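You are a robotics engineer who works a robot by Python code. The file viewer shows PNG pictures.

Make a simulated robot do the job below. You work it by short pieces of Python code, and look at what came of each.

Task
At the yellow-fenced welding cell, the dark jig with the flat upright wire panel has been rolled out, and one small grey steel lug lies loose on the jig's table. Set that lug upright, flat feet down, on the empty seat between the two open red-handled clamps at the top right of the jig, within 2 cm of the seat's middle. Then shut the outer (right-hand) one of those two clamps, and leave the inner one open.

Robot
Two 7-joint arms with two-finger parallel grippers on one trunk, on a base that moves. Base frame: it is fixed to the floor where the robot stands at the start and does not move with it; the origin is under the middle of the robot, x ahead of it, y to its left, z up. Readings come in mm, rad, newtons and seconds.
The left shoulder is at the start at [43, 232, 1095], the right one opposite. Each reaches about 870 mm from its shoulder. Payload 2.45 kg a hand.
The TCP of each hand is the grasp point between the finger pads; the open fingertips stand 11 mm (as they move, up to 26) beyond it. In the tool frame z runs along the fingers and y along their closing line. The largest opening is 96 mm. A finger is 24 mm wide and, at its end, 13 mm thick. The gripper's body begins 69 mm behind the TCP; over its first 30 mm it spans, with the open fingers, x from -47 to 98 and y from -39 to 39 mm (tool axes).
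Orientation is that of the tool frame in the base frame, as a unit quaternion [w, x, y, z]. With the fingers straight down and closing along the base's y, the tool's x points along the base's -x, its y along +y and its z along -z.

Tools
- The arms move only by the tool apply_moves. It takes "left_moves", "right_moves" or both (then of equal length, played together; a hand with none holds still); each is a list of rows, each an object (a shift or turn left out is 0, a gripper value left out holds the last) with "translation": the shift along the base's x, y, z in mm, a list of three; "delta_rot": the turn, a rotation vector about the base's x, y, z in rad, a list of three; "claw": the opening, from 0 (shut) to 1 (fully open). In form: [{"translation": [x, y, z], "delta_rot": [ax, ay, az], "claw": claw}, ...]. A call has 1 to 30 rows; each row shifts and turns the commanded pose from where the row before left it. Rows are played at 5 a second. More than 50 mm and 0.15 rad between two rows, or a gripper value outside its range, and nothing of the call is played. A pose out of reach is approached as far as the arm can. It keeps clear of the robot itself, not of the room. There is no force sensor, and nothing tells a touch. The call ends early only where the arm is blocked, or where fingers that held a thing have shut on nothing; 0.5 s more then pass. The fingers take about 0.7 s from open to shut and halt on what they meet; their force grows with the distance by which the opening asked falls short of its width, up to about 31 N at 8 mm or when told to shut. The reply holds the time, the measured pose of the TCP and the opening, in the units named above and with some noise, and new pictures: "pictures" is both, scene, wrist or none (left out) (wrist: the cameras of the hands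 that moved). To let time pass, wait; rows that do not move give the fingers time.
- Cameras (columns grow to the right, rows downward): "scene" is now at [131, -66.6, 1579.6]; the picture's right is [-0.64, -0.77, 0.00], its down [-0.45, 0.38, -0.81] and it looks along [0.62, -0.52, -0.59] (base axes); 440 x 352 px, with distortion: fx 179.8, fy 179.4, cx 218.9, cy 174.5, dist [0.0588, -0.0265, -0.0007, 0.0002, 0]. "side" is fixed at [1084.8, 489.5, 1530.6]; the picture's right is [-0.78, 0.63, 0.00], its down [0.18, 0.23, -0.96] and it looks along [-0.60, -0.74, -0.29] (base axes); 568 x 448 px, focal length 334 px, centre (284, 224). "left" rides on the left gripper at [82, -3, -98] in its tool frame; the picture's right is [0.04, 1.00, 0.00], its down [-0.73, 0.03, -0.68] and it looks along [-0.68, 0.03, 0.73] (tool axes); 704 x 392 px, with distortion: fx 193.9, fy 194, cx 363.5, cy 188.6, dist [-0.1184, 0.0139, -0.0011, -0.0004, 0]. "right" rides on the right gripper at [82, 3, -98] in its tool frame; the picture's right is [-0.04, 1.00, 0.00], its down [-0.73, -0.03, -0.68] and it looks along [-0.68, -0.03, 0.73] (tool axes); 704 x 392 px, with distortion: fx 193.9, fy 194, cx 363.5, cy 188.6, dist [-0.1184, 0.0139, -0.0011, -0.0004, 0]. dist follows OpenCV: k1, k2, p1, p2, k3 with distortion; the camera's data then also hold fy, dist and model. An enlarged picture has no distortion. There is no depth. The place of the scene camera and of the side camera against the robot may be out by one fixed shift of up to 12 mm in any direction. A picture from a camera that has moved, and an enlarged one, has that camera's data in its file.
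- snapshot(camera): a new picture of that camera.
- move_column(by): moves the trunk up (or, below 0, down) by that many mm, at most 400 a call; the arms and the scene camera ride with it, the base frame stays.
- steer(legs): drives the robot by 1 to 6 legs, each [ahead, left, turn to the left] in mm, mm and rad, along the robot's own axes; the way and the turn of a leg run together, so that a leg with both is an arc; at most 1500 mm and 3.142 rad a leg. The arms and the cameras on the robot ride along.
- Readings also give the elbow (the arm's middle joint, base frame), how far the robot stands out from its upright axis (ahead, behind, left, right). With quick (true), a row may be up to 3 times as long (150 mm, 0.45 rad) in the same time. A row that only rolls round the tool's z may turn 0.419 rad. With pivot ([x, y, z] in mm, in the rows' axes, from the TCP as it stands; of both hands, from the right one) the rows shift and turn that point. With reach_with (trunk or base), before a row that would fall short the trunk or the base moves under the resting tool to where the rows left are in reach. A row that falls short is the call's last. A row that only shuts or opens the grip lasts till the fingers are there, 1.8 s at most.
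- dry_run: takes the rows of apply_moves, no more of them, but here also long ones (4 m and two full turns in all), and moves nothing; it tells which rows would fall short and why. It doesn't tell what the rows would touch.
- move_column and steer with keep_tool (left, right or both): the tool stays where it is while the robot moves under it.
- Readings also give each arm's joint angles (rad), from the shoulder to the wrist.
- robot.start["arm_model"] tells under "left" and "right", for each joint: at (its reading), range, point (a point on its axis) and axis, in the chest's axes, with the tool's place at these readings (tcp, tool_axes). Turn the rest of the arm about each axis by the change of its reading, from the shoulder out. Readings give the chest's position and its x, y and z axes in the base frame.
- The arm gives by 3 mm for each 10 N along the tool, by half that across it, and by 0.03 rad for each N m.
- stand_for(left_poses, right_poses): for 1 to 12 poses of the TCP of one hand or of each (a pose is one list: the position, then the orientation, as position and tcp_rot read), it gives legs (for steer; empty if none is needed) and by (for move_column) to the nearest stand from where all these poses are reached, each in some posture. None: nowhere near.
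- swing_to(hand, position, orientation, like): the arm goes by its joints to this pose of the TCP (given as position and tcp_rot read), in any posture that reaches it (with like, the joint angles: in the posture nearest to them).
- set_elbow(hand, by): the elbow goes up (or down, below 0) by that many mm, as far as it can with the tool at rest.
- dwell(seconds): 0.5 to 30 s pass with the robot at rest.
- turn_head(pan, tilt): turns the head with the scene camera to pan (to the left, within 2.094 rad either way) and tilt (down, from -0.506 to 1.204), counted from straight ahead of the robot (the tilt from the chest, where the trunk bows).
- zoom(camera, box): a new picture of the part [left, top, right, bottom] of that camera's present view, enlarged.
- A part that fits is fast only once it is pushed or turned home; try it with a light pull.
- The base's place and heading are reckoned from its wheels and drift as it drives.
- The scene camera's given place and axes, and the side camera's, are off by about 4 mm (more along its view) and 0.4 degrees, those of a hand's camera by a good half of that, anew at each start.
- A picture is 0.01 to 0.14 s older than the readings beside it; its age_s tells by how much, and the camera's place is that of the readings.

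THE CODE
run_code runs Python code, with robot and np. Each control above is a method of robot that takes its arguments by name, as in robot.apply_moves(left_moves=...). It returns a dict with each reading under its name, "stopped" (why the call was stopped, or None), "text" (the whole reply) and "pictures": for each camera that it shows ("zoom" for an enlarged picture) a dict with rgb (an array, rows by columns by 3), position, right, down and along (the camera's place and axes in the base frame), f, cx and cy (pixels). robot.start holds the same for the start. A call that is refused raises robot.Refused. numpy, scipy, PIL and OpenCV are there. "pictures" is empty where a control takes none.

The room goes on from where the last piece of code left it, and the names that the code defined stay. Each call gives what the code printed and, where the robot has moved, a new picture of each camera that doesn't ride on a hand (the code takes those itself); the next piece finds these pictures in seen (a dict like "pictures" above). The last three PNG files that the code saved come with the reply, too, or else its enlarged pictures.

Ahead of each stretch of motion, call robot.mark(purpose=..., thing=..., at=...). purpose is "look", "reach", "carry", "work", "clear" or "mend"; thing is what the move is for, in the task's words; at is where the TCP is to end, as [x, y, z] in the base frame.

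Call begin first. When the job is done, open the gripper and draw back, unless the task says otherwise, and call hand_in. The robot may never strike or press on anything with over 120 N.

Request:
begin()

```text
The code runs in /workdir/runs/start0.
time_s: 0.0
left_position: [383.6, -4.0, 999.1]
left_tcp_rot: [-0.001, 0.0, 1.0, 0.001]
left_width: 96.0
left_joint angles: [1.74, 0.295, -1.292, 1.936, -1.41, 1.826, -1.473]
left_elbow: [378.5, 302.8, 1122.6]
right_position: [312.5, -327.2, 998.2]
right_tcp_rot: [-0.002, -0.001, 1.0, 0.0]
right_width: 96.0
right_joint angles: [0.084, 2.019, 0.253, 2.379, 2.037, -1.393, 0.829]
right_elbow: [74.6, -539.3, 1250.5]
trunk travel left (down, up): [-264.0, 303.0]
robot x, y, heading: [-1.6, -1.8, -0.001]
stands out: [456.0, 299.0, 365.0, 622.0]
chest position: [27.6, -2.0, 1096.4]
chest axes: [[0.9935, 0.0002, -0.1136], [0.0, 1.0, 0.0021], [0.1136, -0.0021, 0.9935]]
head pan, tilt: [-0.698, 0.627]
at 0 s; pictures: scene, side
```

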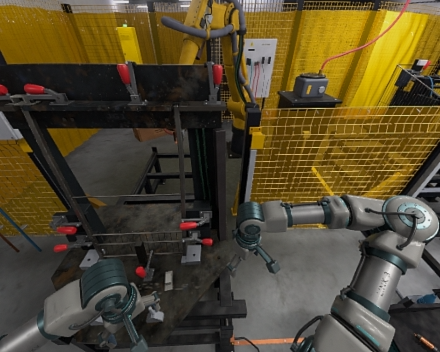

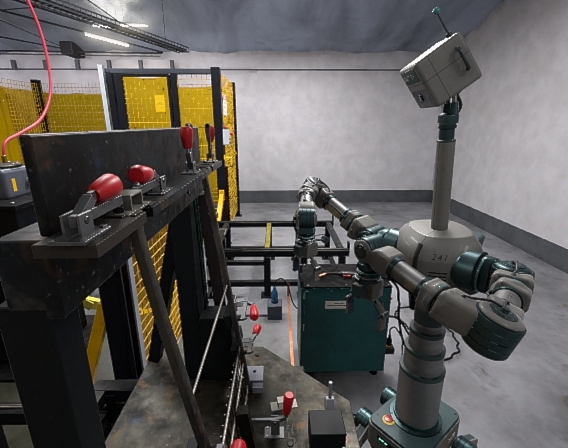

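```python
from PIL import Image
import cv2
print(robot.start.keys())
print(robot.start['arm_model'])
def save(p,name,scale=1):
    im=Image.fromarray(np.asarray(p['rgb']).astype('uint8'))
    if scale!=1: im=im.resize((int(im.width*scale),int(im.height*scale)),Image.LANCZOS)
    im.save(name)
def info(p): return {k:v for k,v in p.items() if k!='rgb'}
s=robot.snapshot(camera='scene')['pictures']['scene']; save(s,'s.png',3)
z=robot.zoom(camera='scene',box=[110,50,240,140])['pictures']['zoom']; save(z,'z1.png'); print(info(z),z['rgb'].shape)
z=robot.zoom(camera='scene',box=[110,220,240,340])['pictures']['zoom']; save(z,'z2.png'); print(info(z))
```

```text
dict_keys(['stopped', 'text', 'time_s', 'left_position', 'left_tcp_rot', 'left_width', 'left_joint angles', 'left_elbow', 'right_position', 'right_tcp_rot', 'right_width', 'right_joint angles', 'right_elbow', 'trunk travel left (down, up)', 'robot x, y, heading', 'stands out', 'chest position', 'chest axes', 'head pan, tilt', 'pictures', 'arm_model'])
{'left': {'at': [1.73957, 0.29548, -1.29137, 1.93522, -1.4111, 1.82579, -1.47358], 'range': [[-1.15192, 2.96706], [-0.40143, 2.56563], [-2.56563, 2.56563], [0.03491, 2.51327], [-2.86234, 2.86234], [-2.00713, 2.00713], [-3.00197, 3.00197]], 'point': [[16.0, 163.7, 0.6], [16.0, 234.7, 0.4], [113.1, 264.7, 17.2], [346.4, 306.7, 66.3], [363.3, 207.5, 99.0], [336.8, 0.2, 151.2], [343.2, 0.0, 96.5]], 'axis': [[-0.0002, -1.0, 0.0021], [-0.1715, 0.0021, 0.9852], [-0.9426, -0.2913, -0.1634], [0.2439, -0.2659, -0.9327], [0.1227, 0.9624, -0.2423], [0.9886, -0.097, 0.1156], [-0.1159, 0.0027, 0.9933]], 'slides': [False, False, False, False, False, False, False], 'tcp': [360.8, -0.4, -54.0], 'tool_axes': [[-0.9933, -0.0002, -0.1159], [0.0002, 1.0, -0.0027], [0.1159, -0.0027, -0.9933]]},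 'right': {'at': [0.0843, 2.02004, 0.2522, 2.37853, 2.03697, -1.3933, 0.82851], 'range': [[-1.15192, 2.96706], [-0.40143, 2.56563], [-2.56563, 2.56563], [0.03491, 2.51327], [-2.86234, 2.86234], [-2.00713, 2.00713], [-3.00197, 3.00197]], 'point': [[15.9, -159.1, 1.3], [15.9, -230.1, 1.4], [12.0, -322.7, 46.1], [31.5, -535.6, 159.9], [120.5, -478.5, 165.6], [267.1, -322.3, 143.9], [273.5, -322.4, 89.3]], 'axis': [[-0.0002, -1.0, 0.0021], [-0.9961, 0.0001, -0.0877], [-0.0383, -0.8998, 0.4345], [-0.325, 0.4224, 0.8461], [0.6808, 0.7255, -0.1007], [0.7325, -0.6752, 0.0872], [0.1156, -0.0029, -0.9933]], 'slides': [False, False, False, False, False, False, False], 'tcp': [291.0, -322.9, -61.3], 'tool_axes': [[-0.9933, -0.001, -0.1156], [-0.0007, 1.0, -0.003], [0.1156, -0.0029, -0.9933]]}}
{'position': array([ 131. ,  -66.6, 1579.6]), 'right': array([-6.428e-01, -7.661e-01,  7.000e-04]), 'down': array([-0.4522,  0.3787, -0.8075]), 'along': array([ 0.6183, -0.5193, -0.5899]), 'f': 618.4, 'cx': 367.6, 'cy': 443.2, 'age_s': 0.04} (351, 440, 3)
{'position': array([ 131. ,  -66.6, 1579.6]), 'right': array([-6.428e-01, -7.661e-01,  7.000e-04]), 'down': array([-0.4522,  0.3787, -0.8075]), 'along': array([ 0.6183, -0.5193, -0.5899]), 'f': 541.7, 'cx': 349.2, 'cy': -135.1, 'age_s': 0.04}
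at 0 s; pictures: s.png, z1.png, z2.png
```

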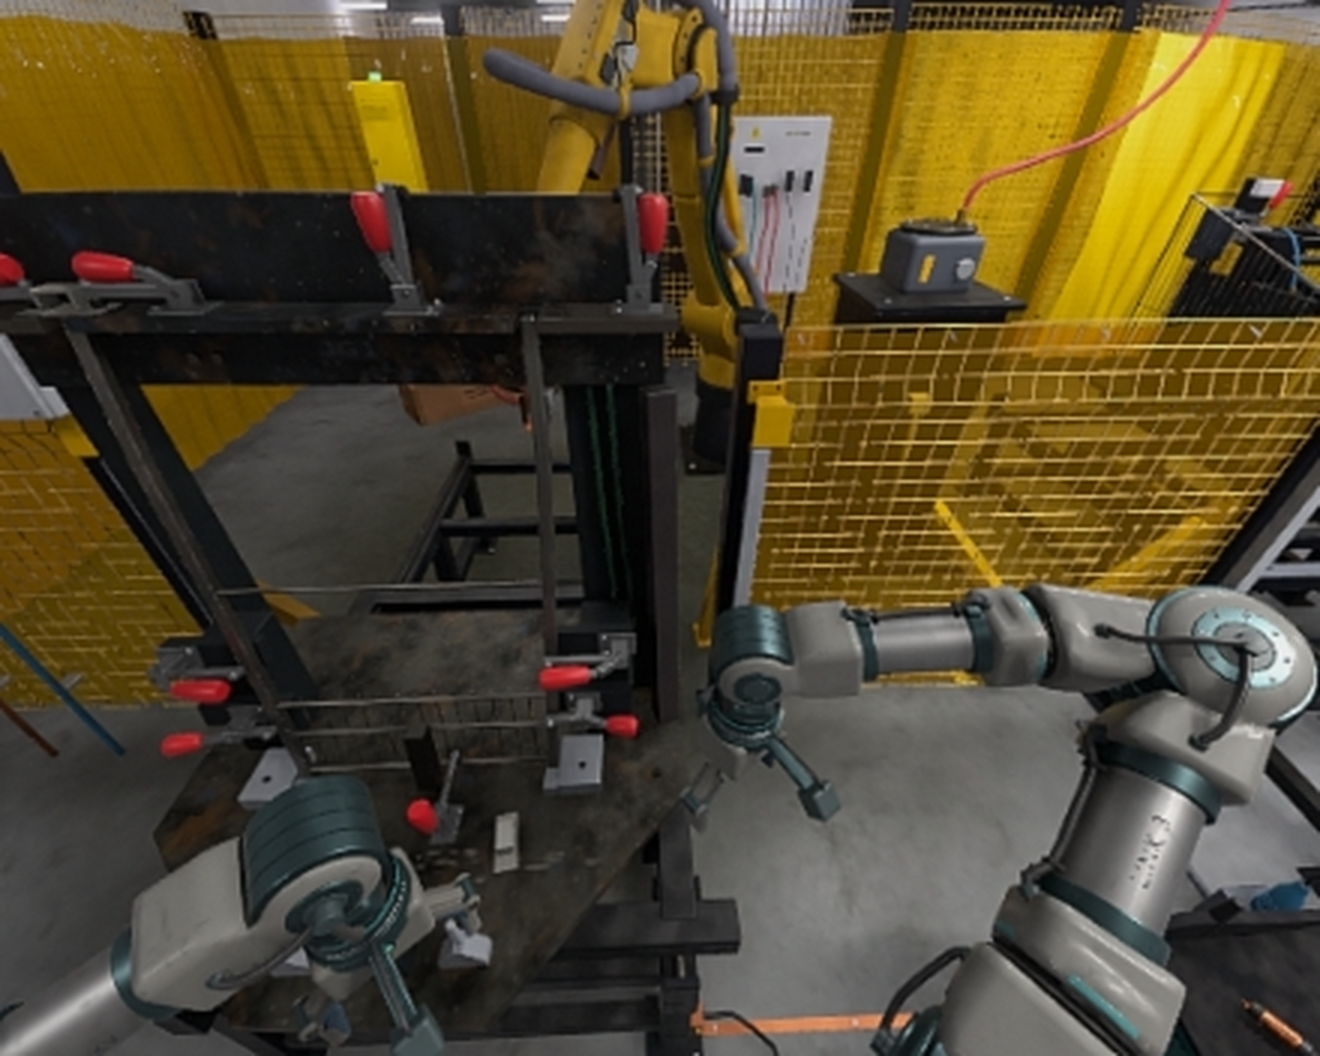

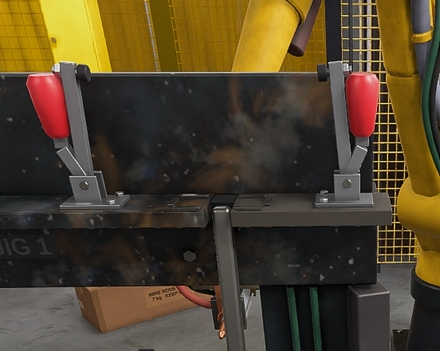

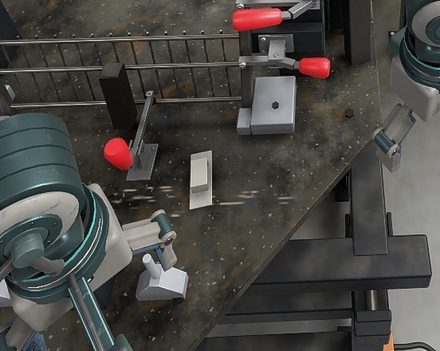

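```python
def zm(cam,box,name,scale=2):
    z=robot.zoom(camera=cam,box=box)['pictures']['zoom']; save(z,name,scale); print(name,info(z),z['rgb'].shape); return z
zl=zm('scene',[149,264,189,296],'z1.png')
zs=zm('scene',[155,85,205,125],'z2.png')
ze=zm('scene',[0,70,80,130],'z3.png')
```

```text
z1.png {'position': array([ 131. ,  -66.6, 1579.6]), 'right': array([-6.428e-01, -7.661e-01,  7.000e-04]), 'down': array([-0.4522,  0.3787, -0.8075]), 'along': array([ 0.6183, -0.5193, -0.5899]), 'f': 2008.1, 'cx': 767.3, 'cy': -983.9, 'age_s': 0.04} (351, 440, 3)
z2.png {'position': array([ 131. ,  -66.6, 1579.6]), 'right': array([-6.428e-01, -7.661e-01,  7.000e-04]), 'down': array([-0.4522,  0.3787, -0.8075]), 'along': array([ 0.6183, -0.5193, -0.5899]), 'f': 1598.9, 'cx': 561.9, 'cy': 786.6, 'age_s': 0.04} (351, 440, 3)
z3.png {'position': array([ 131. ,  -66.6, 1579.6]), 'right': array([-6.428e-01, -7.661e-01,  7.000e-04]), 'down': array([-0.4522,  0.3787, -0.8075]), 'along': array([ 0.6183, -0.5193, -0.5899]), 'f': 994.5, 'cx': 1184.5, 'cy': 577.3, 'age_s': 0.04} (351, 440, 3)
at 0 s; pictures: z1.png, z2.png, z3.png
```

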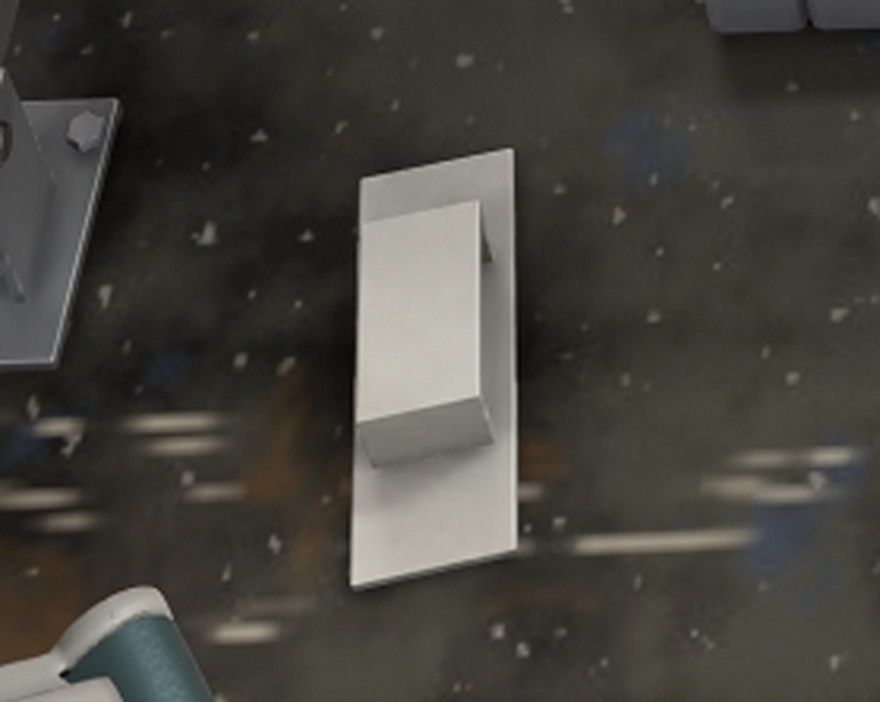

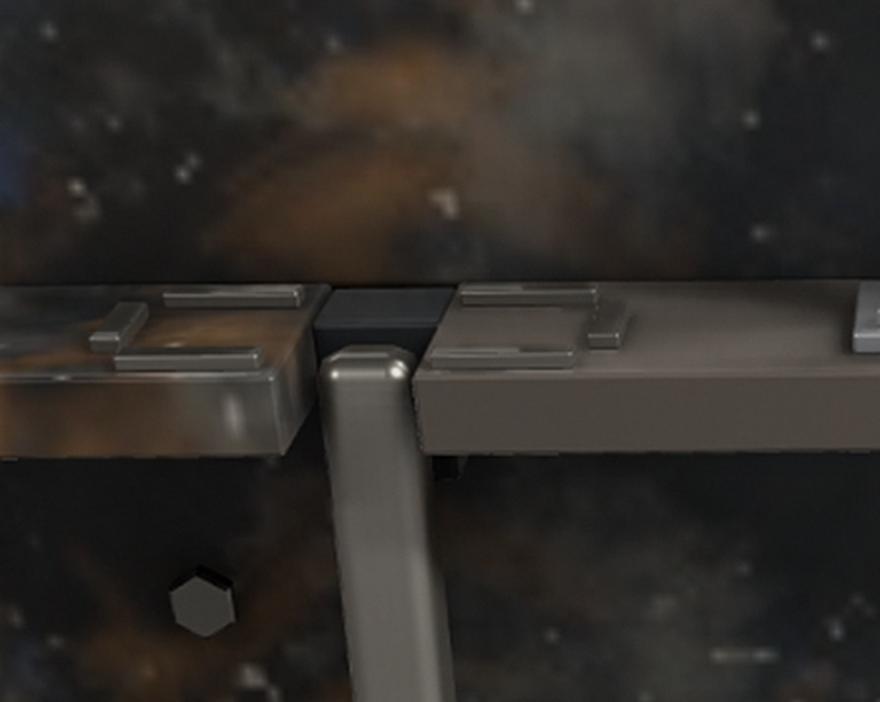

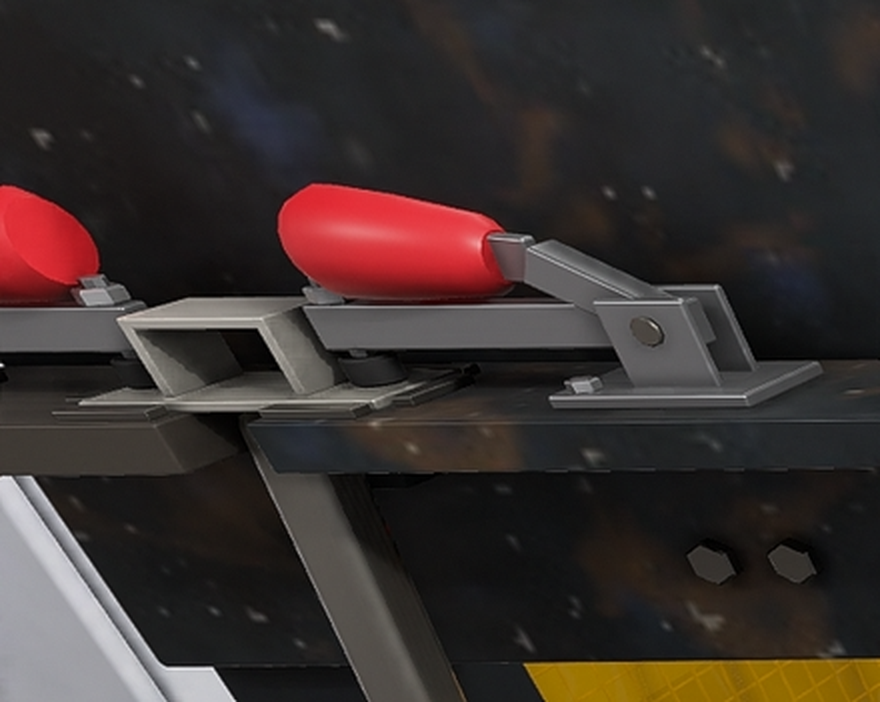

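```python
sa=zm('side',[40,150,180,260],'z1.png')
sb=zm('side',[150,110,245,185],'z2.png')
sc=zm('side',[220,340,360,448],'z3.png')
```

```text
z1.png {'position': array([1084.8,  489.5, 1530.6]), 'right': array([-0.7777,  0.6286,  0.    ]), 'down': array([ 0.183 ,  0.2264, -0.9567]), 'along': array([-0.6014, -0.744 , -0.2912]), 'f': 1355.7, 'cx': 989.9, 'cy': 301.1, 'age_s': 0.076} (448, 568, 3)
z2.png {'position': array([1084.8,  489.5, 1530.6]), 'right': array([-0.7777,  0.6286,  0.    ]), 'down': array([ 0.183 ,  0.2264, -0.9567]), 'along': array([-0.6014, -0.744 , -0.2912]), 'f': 1996.0, 'cx': 800.7, 'cy': 681.0, 'age_s': 0.076} (448, 568, 3)
z3.png {'position': array([1084.8,  489.5, 1530.6]), 'right': array([-0.7777,  0.6286,  0.    ]), 'down': array([ 0.183 ,  0.2264, -0.9567]), 'along': array([-0.6014, -0.744 , -0.2912]), 'f': 1355.7, 'cx': 259.7, 'cy': -460.8, 'age_s': 0.076} (448, 568, 3)
at 0 s; pictures: z1.png, z2.png, z3.png
```

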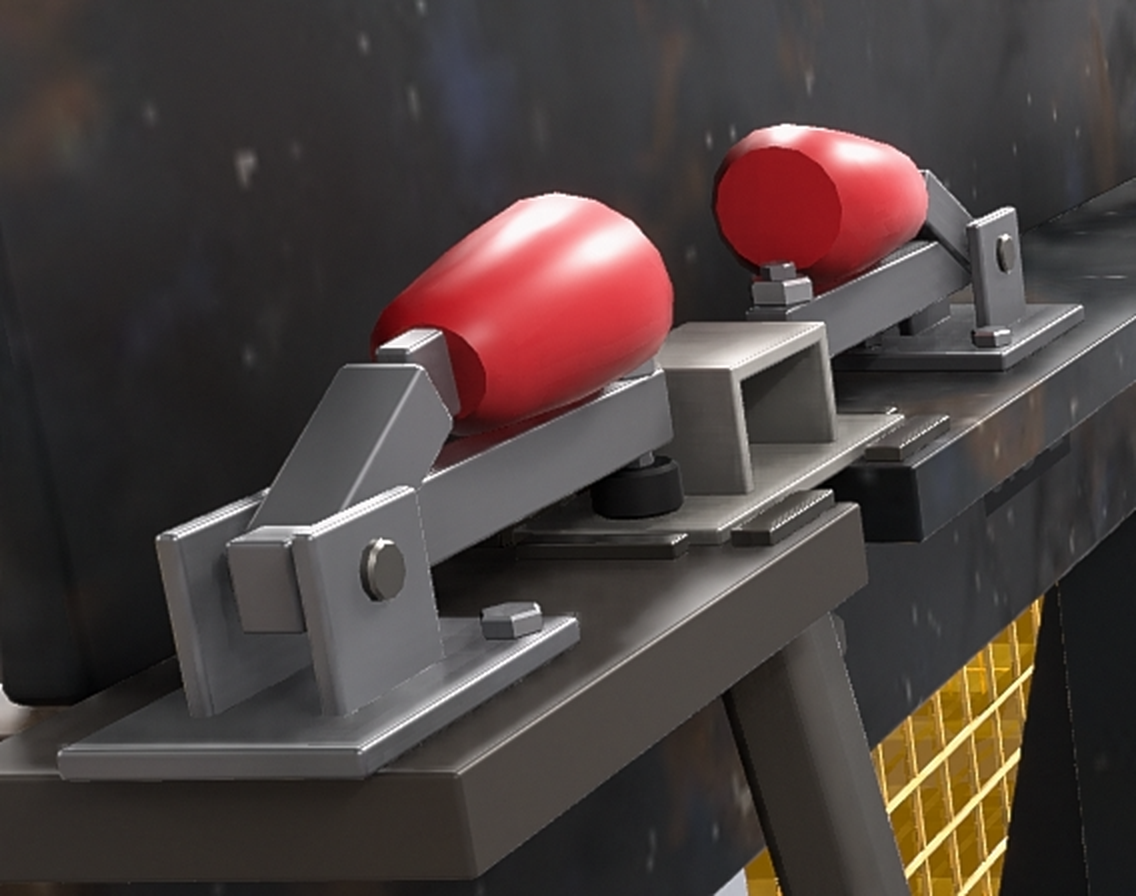

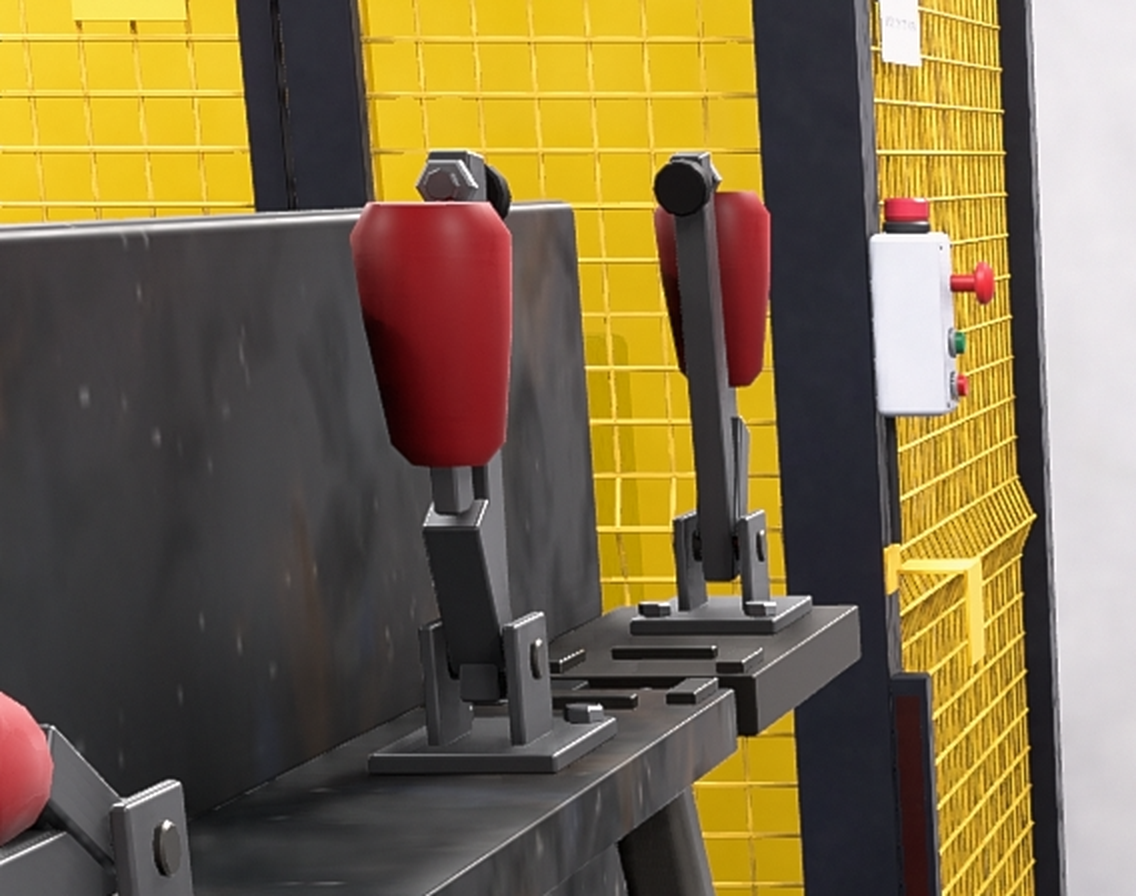

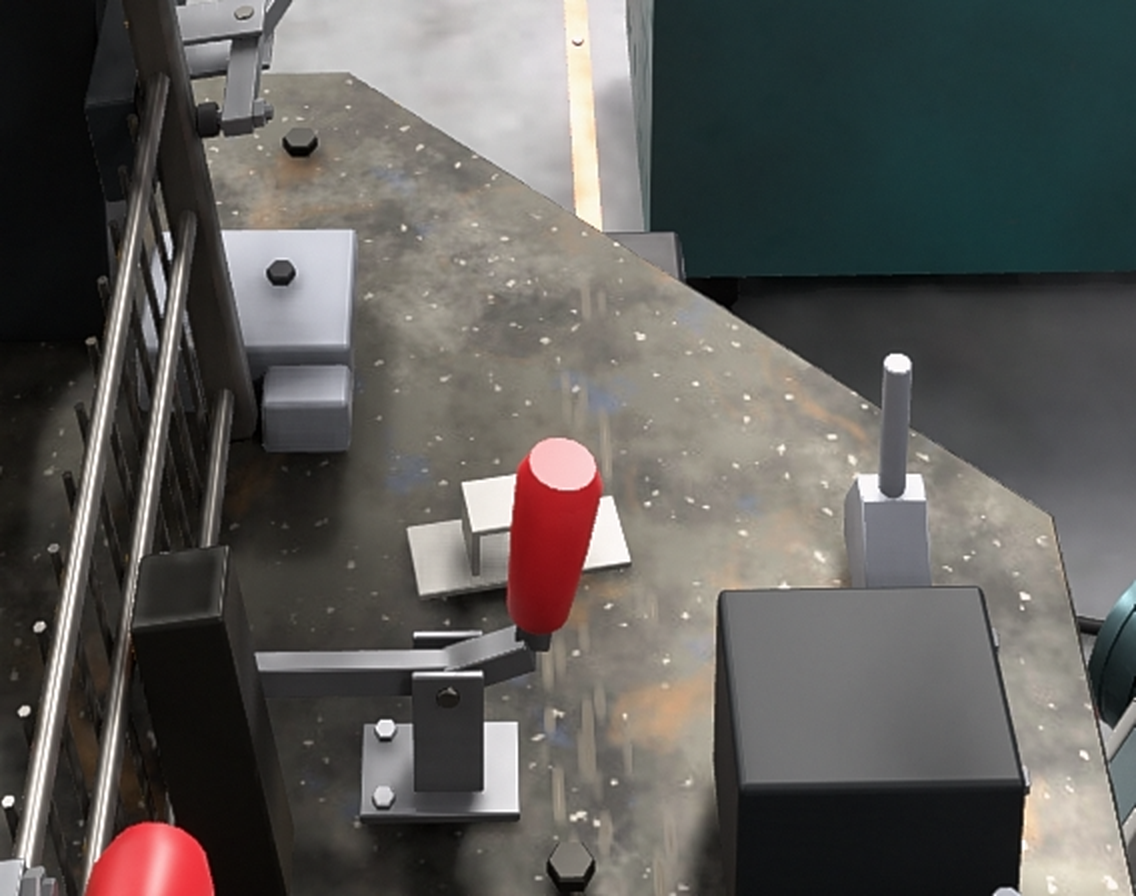

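```python
np.set_printoptions(precision=1,suppress=True)
def ray(p,uv,scale=1):
    u,v=np.array(uv,float)/scale
    if 'dist' in p and p['dist'] is not None:
        K=np.array([[p['f'],0,p['cx']],[0,p.get('fy',p['f']),p['cy']],[0,0,1.]])
        x,y=cv2.undistortPointsIter(np.array([[[u,v]]]),K,np.array(p['dist'],float),None,None,(3,100,1e-9))[0,0]
    else:
        x,y=(u-p['cx'])/p['f'],(v-p['cy'])/p['f']
    d=x*np.array(p['right'])+y*np.array(p['down'])+np.array(p['along'])
    return np.array(p['position'],float),d/np.linalg.norm(d)
def tri(*rays):
    A=np.zeros((3,3));b=np.zeros(3)
    for o,d in rays:
        M=np.eye(3)-np.outer(d,d);A+=M;b+=M@o
    X=np.linalg.solve(A,b)
    return X,[round(float(np.linalg.norm(np.cross(X-o,d))),1) for o,d in rays]
def onz(r,z):
    o,d=r; return o+d*(z-o[2])/d[2]
def proj(p,X,scale=1):
    X=np.atleast_2d(X)-np.array(p['position'])
    c=np.stack([X@np.array(p['right']),X@np.array(p['down']),X@np.array(p['along'])],1)
    K=np.array([[p['f'],0,p['cx']],[0,p.get('fy',p['f']),p['cy']],[0,0,1.]])
    d=np.array(p.get('dist',[0,0,0,0,0]),float)
    return cv2.projectPoints(c,np.zeros(3),np.zeros(3),K,d)[0][:,0]*scale
L={}
for n,a,b in [('FL',(361,179),(419,595)),('FR',(513,149),(407,527)),('NR',(517,548),(613,497)),('NL',(351,586),(631,565)),('tFL',(362,222),(472,533)),('tFR',(479,201),(461,482))]:
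    L[n],e=tri(ray(zl,a,2),ray(sc,b,2)); print(n,L[n],e)
zc=zm('scene',[190,55,250,115],'z1.png',3)
sd=zm('side',[190,118,230,172],'z2.png',2)
se=zm('side',[180,152,228,184],'z3.png',2)
```

```text
FL [ 614.9 -147.8  706. ] [2.0, 2.0]
FR [ 599.8 -175.6  706. ] [1.9, 1.9]
NR [ 529.3 -138.2  705.3] [1.7, 1.7]
NL [ 544.5 -109.9  704.8] [1.9, 1.9]
tFL [ 595.1 -141.7  726.8] [1.6, 1.6]
tFR [ 583.6 -162.6  727. ] [2.1, 2.1]
z1.png {'position': array([ 131. ,  -66.6, 1579.6]), 'right': array([-0.6, -0.8,  0. ]), 'down': array([-0.5,  0.4, -0.8]), 'along': array([ 0.6, -0.5, -0.6]), 'f': 1085.0, 'cx': 213.3, 'cy': 707.5, 'age_s': 0.04} (351, 440, 3)
z2.png {'position': array([1084.8,  489.5, 1530.6]), 'right': array([-0.8,  0.6,  0. ]), 'down': array([ 0.2,  0.2, -1. ]), 'along': array([-0.6, -0.7, -0.3]), 'f': 2772.2, 'cx': 897.9, 'cy': 879.4, 'age_s': 0.076} (448, 568, 3)
z3.png {'position': array([1084.8,  489.5, 1530.6]), 'right': array([-0.8,  0.6,  0. ]), 'down': array([ 0.2,  0.2, -1. ]), 'along': array([-0.6, -0.7, -0.3]), 'f': 3954.0, 'cx': 1230.7, 'cy': 886.7, 'age_s': 0.076} (448, 568, 3)
at 0 s; pictures: z1.png, z2.png, z3.png
```

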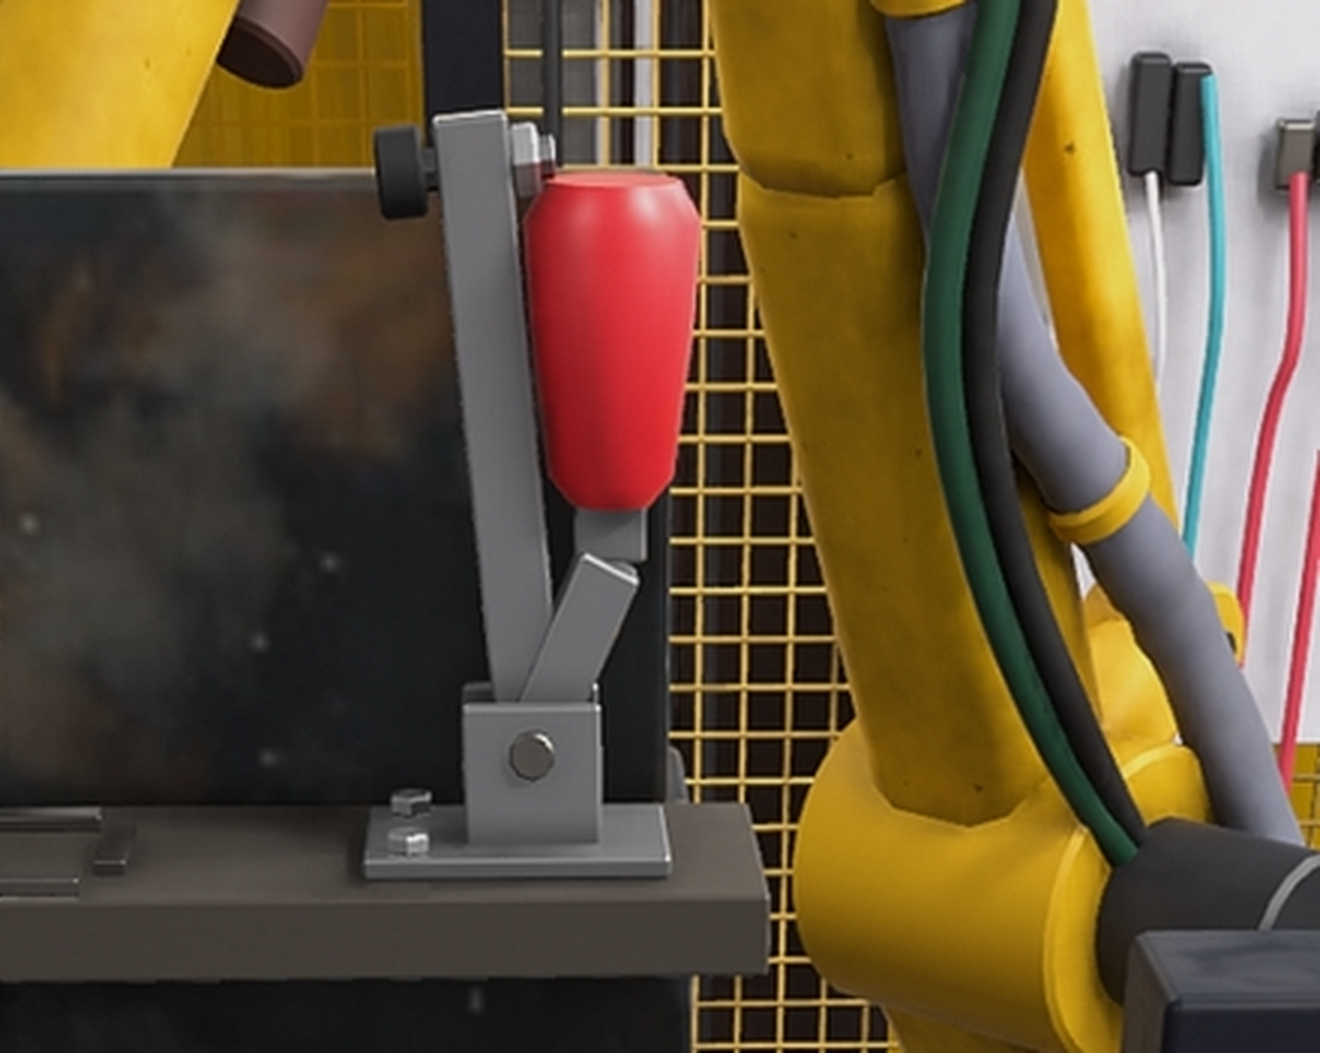

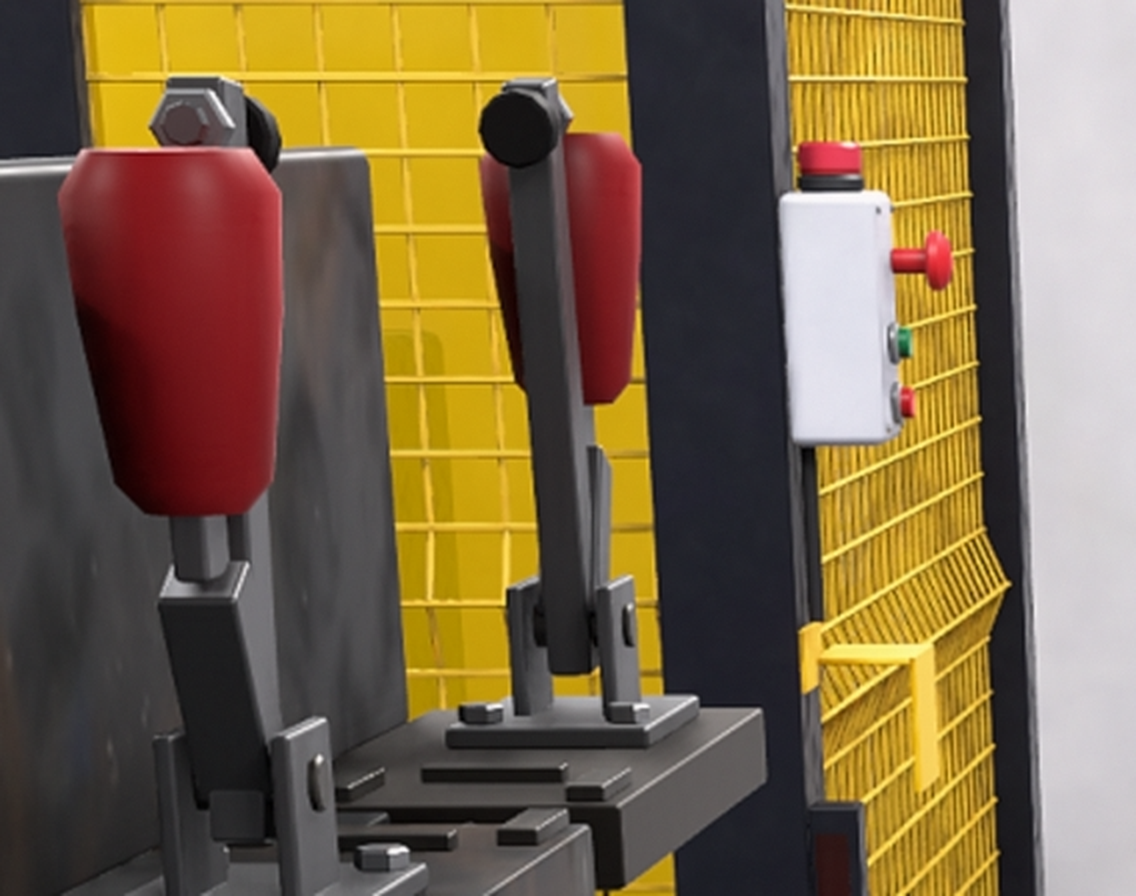

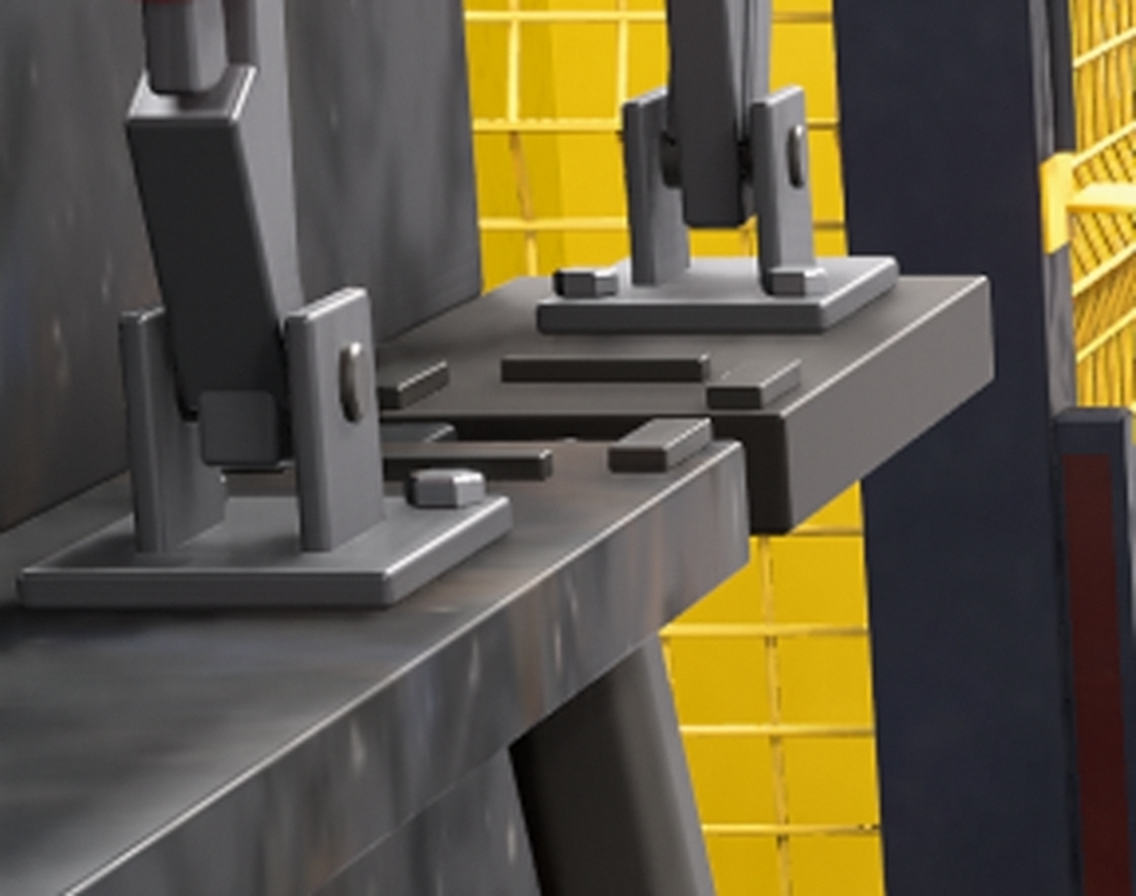

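```python
P={}
for n,ra,rb in [
 ('shelfR_front_right',ray(zc,(766,897),3),ray(se,(987,279),2)),
 ('shelfR_front_left',ray(zs,(415,376),2),ray(se,(783,416),2)),
 ('shelfL_front_right',ray(zs,(275,376),2),ray(se,(742,441),2)),
 ('pivot',ray(zc,(531,757),3),ray(se,(799,156),2)),
 ('base_FL',ray(zc,(364,863),3),ray(se,(824,305),2)),
 ('base_FR',ray(zc,(671,860),3),ray(se,(896,260),2)),
 ('cheek_tl',ray(zc,(464,706),3),ray(se,(775,101),2)),
 ('cheek_tr',ray(zc,(600,705),3),ray(se,(803,87),2)),
 ('gFR_l',ray(zs,(431,354),2),ray(se,(761,384),2)),
 ('gFR_r',ray(zs,(574,353),2),ray(se,(799,362),2)),
 ('gFL_l',ray(zs,(116,357),2),ray(se,(666,449),2)),
 ('gFL_r',ray(zs,(259,356),2),ray(se,(710,421),2)),
 ('gR_fl',ray(zs,(588,335),2),ray(se,(700,360),2)),
 ('gL_fl',ray(zs,(91,338),2),ray(se,(545,459),2)),
 ('arm_tip',ray(zc,(435,119),3),ray(sd,(548,82),2)),
 ('h_top',ray(zc,(612,177),3),ray(sd,(560,133),2)),
 ('wall_top_right',ray(zc,(668,172),3),ray(sd,(367,152),2)),
 ('L_pivot_inner',ray(ze,(645,332),2),ray(sa,(1006,253),2)),
 ('L_base_FL',ray(ze,(551,398),2),ray(sa,(1003,352),2)),
 ('L_base_FR',ray(ze,(747,395),2),ray(sa,(1082,307),2)),
 ('L_lug_top_FL',ray(ze,(118,319),2),ray(sa,(735,370),2)),
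 ('L_lug_top_FR',ray(ze,(269,318),2),ray(sa,(824,323),2)),
 ]:
    P[n],e=tri(ra,rb); print(n,P[n],e)
```

```text
shelfR_front_right [ 568.1 -462.3 1415.2] [0.8, 0.8]
shelfR_front_left [ 658.8 -345.3 1415.6] [0.7, 0.7]
shelfL_front_right [ 674.  -325.9 1415.9] [0.7, 0.7]
pivot [ 605.9 -440.2 1435.1] [0.7, 0.7]
base_FL [ 618.3 -411.9 1419.5] [0.6, 0.6]
base_FR [ 585.2 -455.  1419.3] [0.7, 0.7]
cheek_tl [ 613.4 -431.4 1443.2] [1.0, 1.0]
cheek_tr [ 599.4 -450.6 1442.9] [1.0, 1.0]
gFR_l [ 659.3 -349.3 1418.8] [0.5, 0.5]
gFR_r [ 644.  -369.4 1418.4] [0.7, 0.7]
gFL_l [ 693.4 -305.5 1418.6] [0.7, 0.7]
gFL_r [ 678.  -325.3 1418.5] [0.7, 0.7]
gR_fl [ 652.6 -377.7 1418.4] [0.6, 0.6]
gL_fl [ 706.9 -307.1 1418.7] [0.8, 0.8]
arm_tip [ 618.9 -433.3 1530. ] [1.2, 1.2]
h_top [ 604.7 -458.2 1521.4] [1.4, 1.4]
wall_top_right [ 627.5 -489.6 1518.3] [1.7, 1.7]
L_pivot_inner [ 890.2  -73.2 1436.3] [0.3, 0.3]
L_base_FL [ 902.2  -46.  1421. ] [0.0, 0.0]
L_base_FR [ 869.7  -88.5 1420.5] [0.6, 0.6]
L_lug_top_FL [ 973.1   37.  1441.2] [0.6, 0.6]
L_lug_top_FR [ 949.9    5.2 1440.9] [0.5, 0.5]
at 0 s; pictures: none, as the robot has not moved
```

```python
er=P['base_FR']-P['L_base_FL']; er[2]=0; er/=np.linalg.norm(er); ez=np.array([0,0,1.]); en=np.cross(ez,er)
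print(er*1000,en*1000,np.degrees(np.arctan2(en[1],en[0])))
O=(P['shelfR_front_left']+P['shelfL_front_right'])/2; O[2]=0
J=np.stack([er,en,ez],1)
def toJ(X): return (np.array(X)-O)@J
def frJ(x): return O+J@np.array(x,float)
for k,v in {**P,**L}.items(): print(k,toJ(v))
# back guides, side view
for n,ra,rb in [('gBR_l_front',ray(zs,(462,293),2),ray(se,(392,386),2)),('gBR_r_front',ray(zs,(597,292),2),ray(se,(447,364),2)),('gR_bl',ray(zs,(601,301),2),ray(se,(502,359),2))]:
    X,e=tri(ra,rb); print(n,toJ(X),e)
for n,r in [('wallbot',ray(se,(480,295),2)),('wallbot2',ray(se,(0,530),2)),('wallbot_s',ray(zs,(700,281),2))]:
    print(n,toJ(onz(r,1415.6)))
for n,uv in [('tFL',(362,222)),('tFR',(479,201)),('tNR',(480,396)),('tNL',(357,422))]:
    print(n,onz(ray(zl,uv,2),727))
print('robot in J',toJ([0,0,0]))
a=robot.snapshot(camera='left')['pictures']['left']; save(a,'l.png',2); print(info(a))
b=robot.snapshot(camera='right')['pictures']['right']; save(b,'r.png',2)
s2=robot.snapshot(camera='side')['pictures']['side']; save(s2,'side.png',2)
```

```text
[-612.5 -790.4    0. ] [ 790.4 -612.5    0. ] -37.77373705832127
shelfR_front_right [ 160.4   -0.1 1415.2]
shelfR_front_left [  12.3   -0.  1415.6]
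shelfL_front_right [ -12.3    0.  1415.9]
pivot [ 119.7   16.2 1435.1]
base_FL [  89.8    8.7 1419.5]
base_FR [ 144.1    8.9 1419.3]
cheek_tl [ 108.2   16.7 1443.2]
cheek_tr [ 131.9   17.5 1442.9]
gFR_l [  15.2    2.8 1418.8]
gFR_r [  40.4    3.  1418.4]
gFL_l [ -40.3    2.9 1418.6]
gFL_r [ -15.2    2.9 1418.5]
gR_fl [  41.7   14.9 1418.4]
gL_fl [ -47.3   14.5 1418.7]
arm_tip [ 106.3   22.3 1530. ]
h_top [ 134.7   26.3 1521.4]
wall_top_right [ 145.6   63.5 1518.3]
L_pivot_inner [-344.5   16.1 1436.3]
L_base_FL [-373.4    8.9 1421. ]
L_base_FR [-319.9    9.3 1420.5]
L_lug_top_FL [-482.3   14.2 1441.2]
L_lug_top_FR [-443.    15.3 1440.9]
FL [-117.  -155.8  706. ]
FR [ -85.7 -150.7  706. ]
NR [ -72.  -229.3  705.3]
NL [-103.7 -234.6  704.8]
tFL [-109.5 -175.1  726.8]
tFR [ -86.  -171.4  727. ]
gBR_l_front [  15.2   45.1 1418.5] [0.4, 0.4]
gBR_r_front [  40.6   44.5 1418.3] [0.7, 0.7]
gR_bl [  41.9   38.3 1418.5] [0.5, 0.5]
wallbot [ 131.6   60.5 1415.6]
wallbot2 [ -84.5   62.7 1415.6]
wallbot_s [  58.3   65.1 1415.6]
tFL [ 593.9 -140.4  727. ]
tFR [ 582.2 -160.9  727. ]
tNR [ 547.9 -142.8  727. ]
tNL [ 559.2 -121.8  727. ]
robot in J [ 142.9 -732.3    0. ]
{'position': array([ 302.1,   -8.7, 1096.4]), 'right': array([-0.,  1.,  0.]), 'down': array([0.7, 0. , 0.7]), 'along': array([ 0.7,  0. , -0.7]), 'f': 193.9, 'cx': 363.5, 'cy': 188.6, 'fy': 194.0, 'dist': array([-0.1,  0. , -0. , -0. ,  0. ]), 'model': 'radial', 'age_s': 0.027}
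at 0 s; pictures: l.png, r.png, side.png
```

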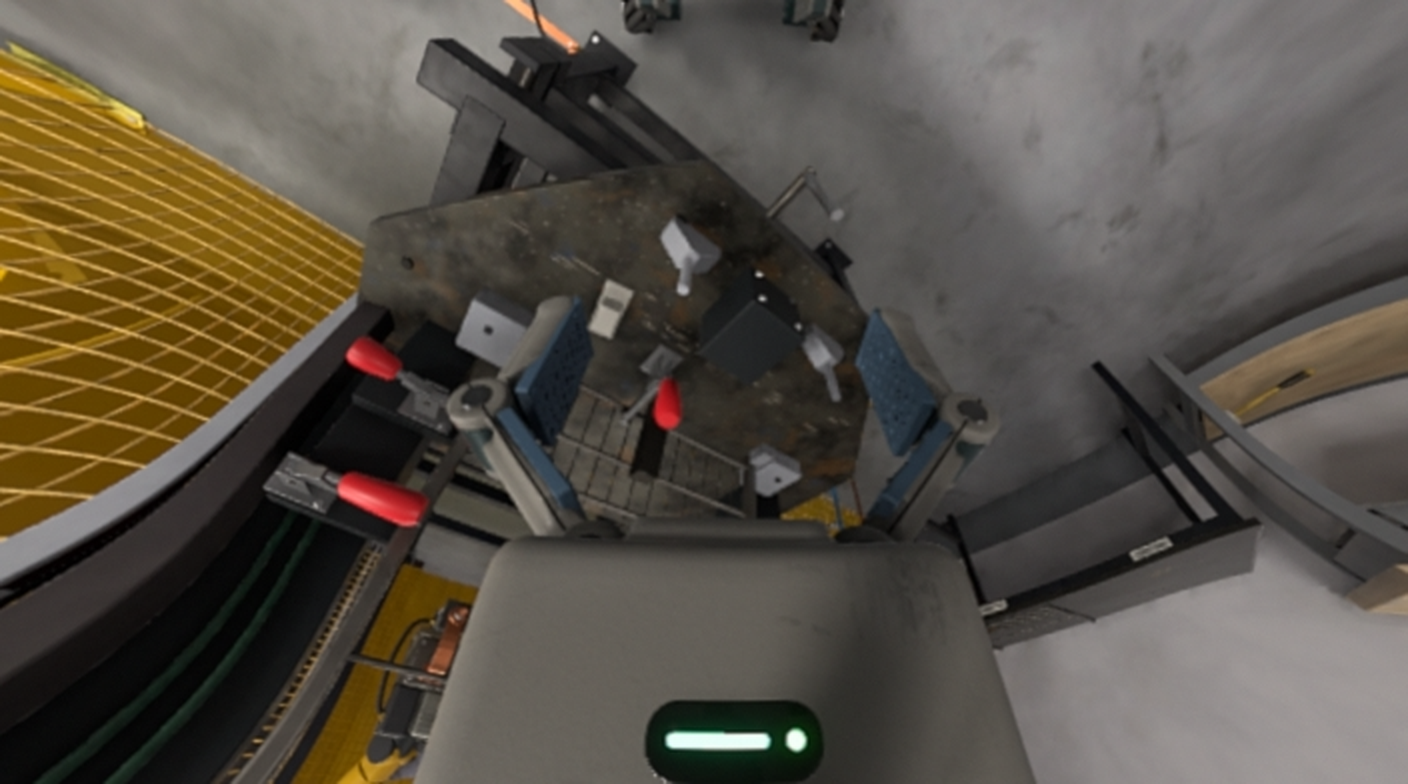

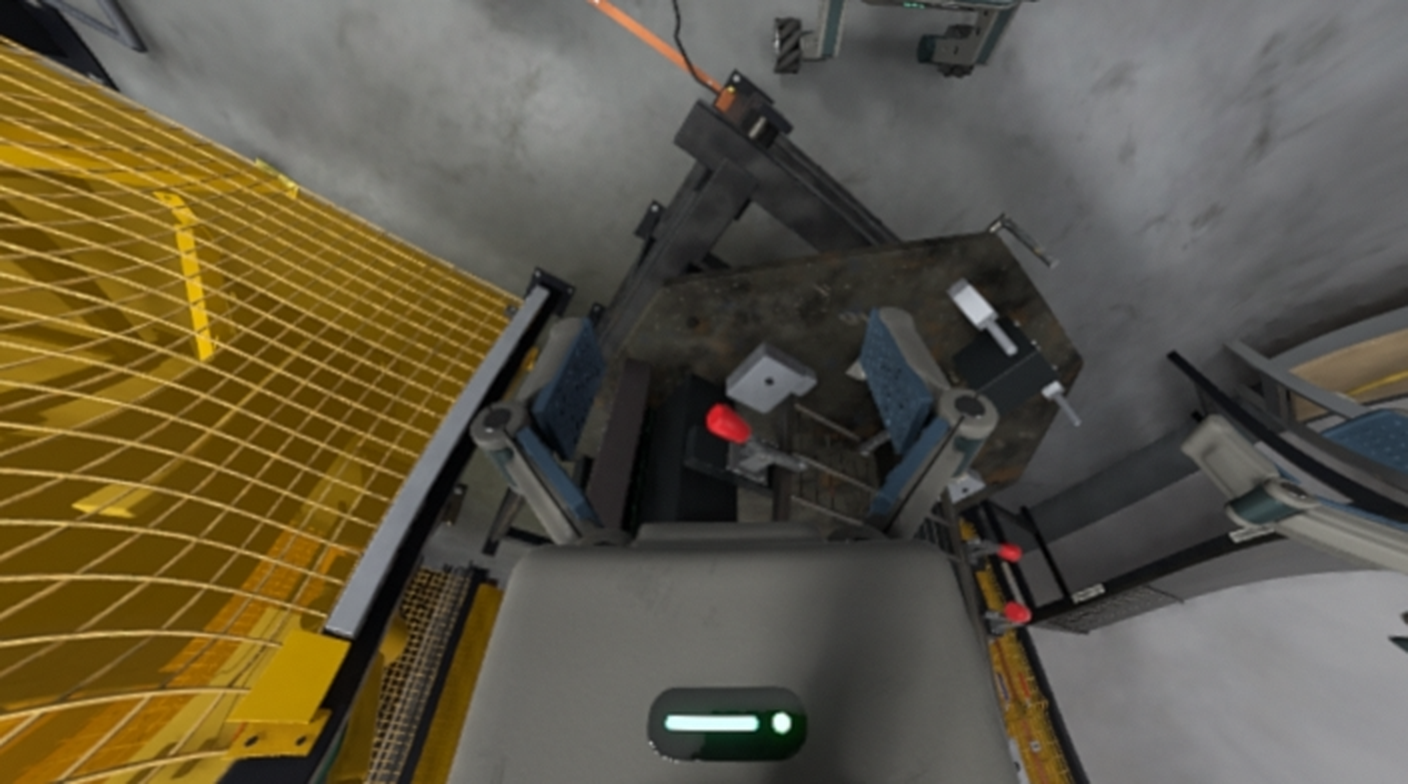

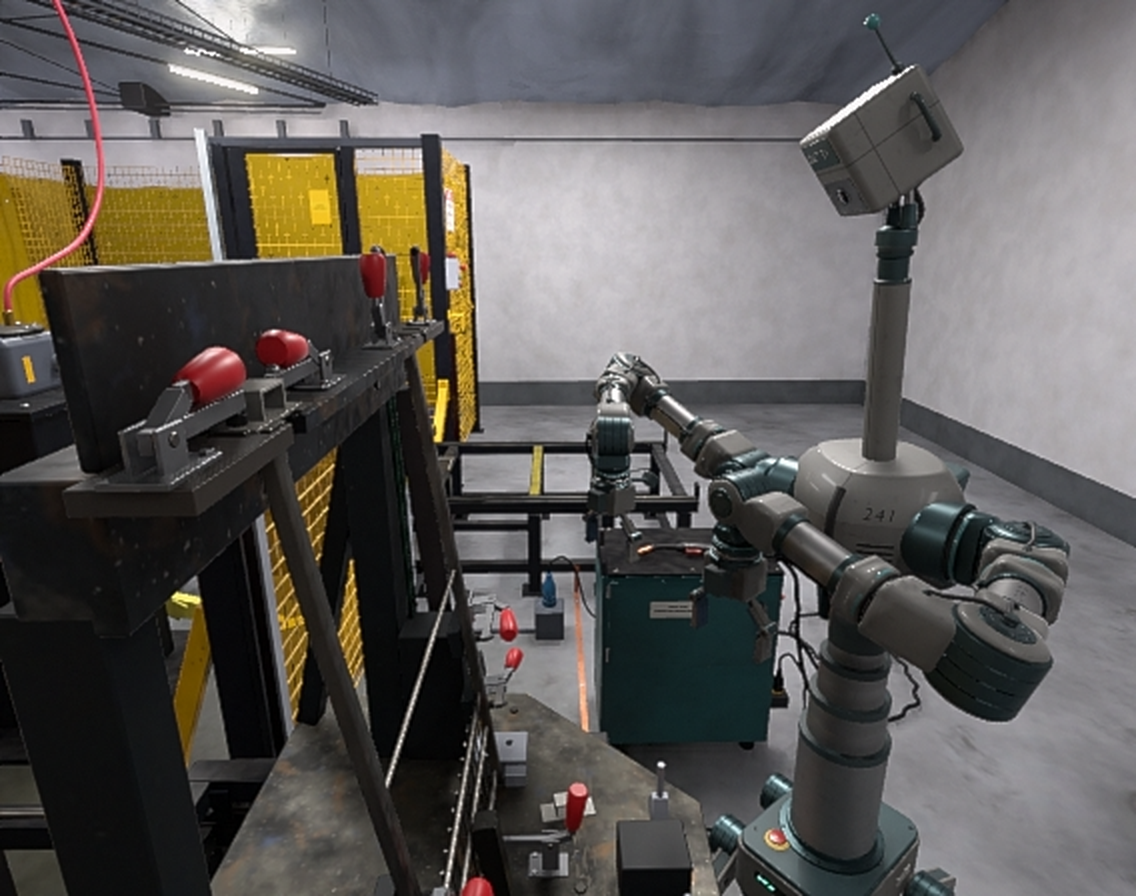

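```python
zo=zm('scene',[130,195,240,330],'z1.png',3)
so=zm('side',[205,275,365,448],'z2.png',2)
lz=zm('left',[280,130,335,180],'z3.png',2)
```

```text
z1.png {'position': array([ 131. ,  -66.6, 1579.6]), 'right': array([-0.6, -0.8,  0. ]), 'down': array([-0.5,  0.4, -0.8]), 'along': array([ 0.6, -0.5, -0.6]), 'f': 479.9, 'cx': 308.9, 'cy': -54.4, 'age_s': 0.04} (351, 440, 3)
z2.png {'position': array([1084.8,  489.5, 1530.6]), 'right': array([-0.8,  0.6,  0. ]), 'down': array([ 0.2,  0.2, -1. ]), 'along': array([-0.6, -0.7, -0.3]), 'f': 865.3, 'cx': 281.4, 'cy': -132.1, 'age_s': 0.076} (448, 568, 3)
z3.png {'position': array([ 302.1,   -8.7, 1096.4]), 'right': array([-0.,  1.,  0.]), 'down': array([0.7, 0. , 0.7]), 'along': array([ 0.7,  0. , -0.7]), 'f': 1460.3, 'cx': 784.1, 'cy': 455.3, 'age_s': 0.027} (390, 704, 3)
at 0 s; pictures: z1.png, z2.png, z3.png
```

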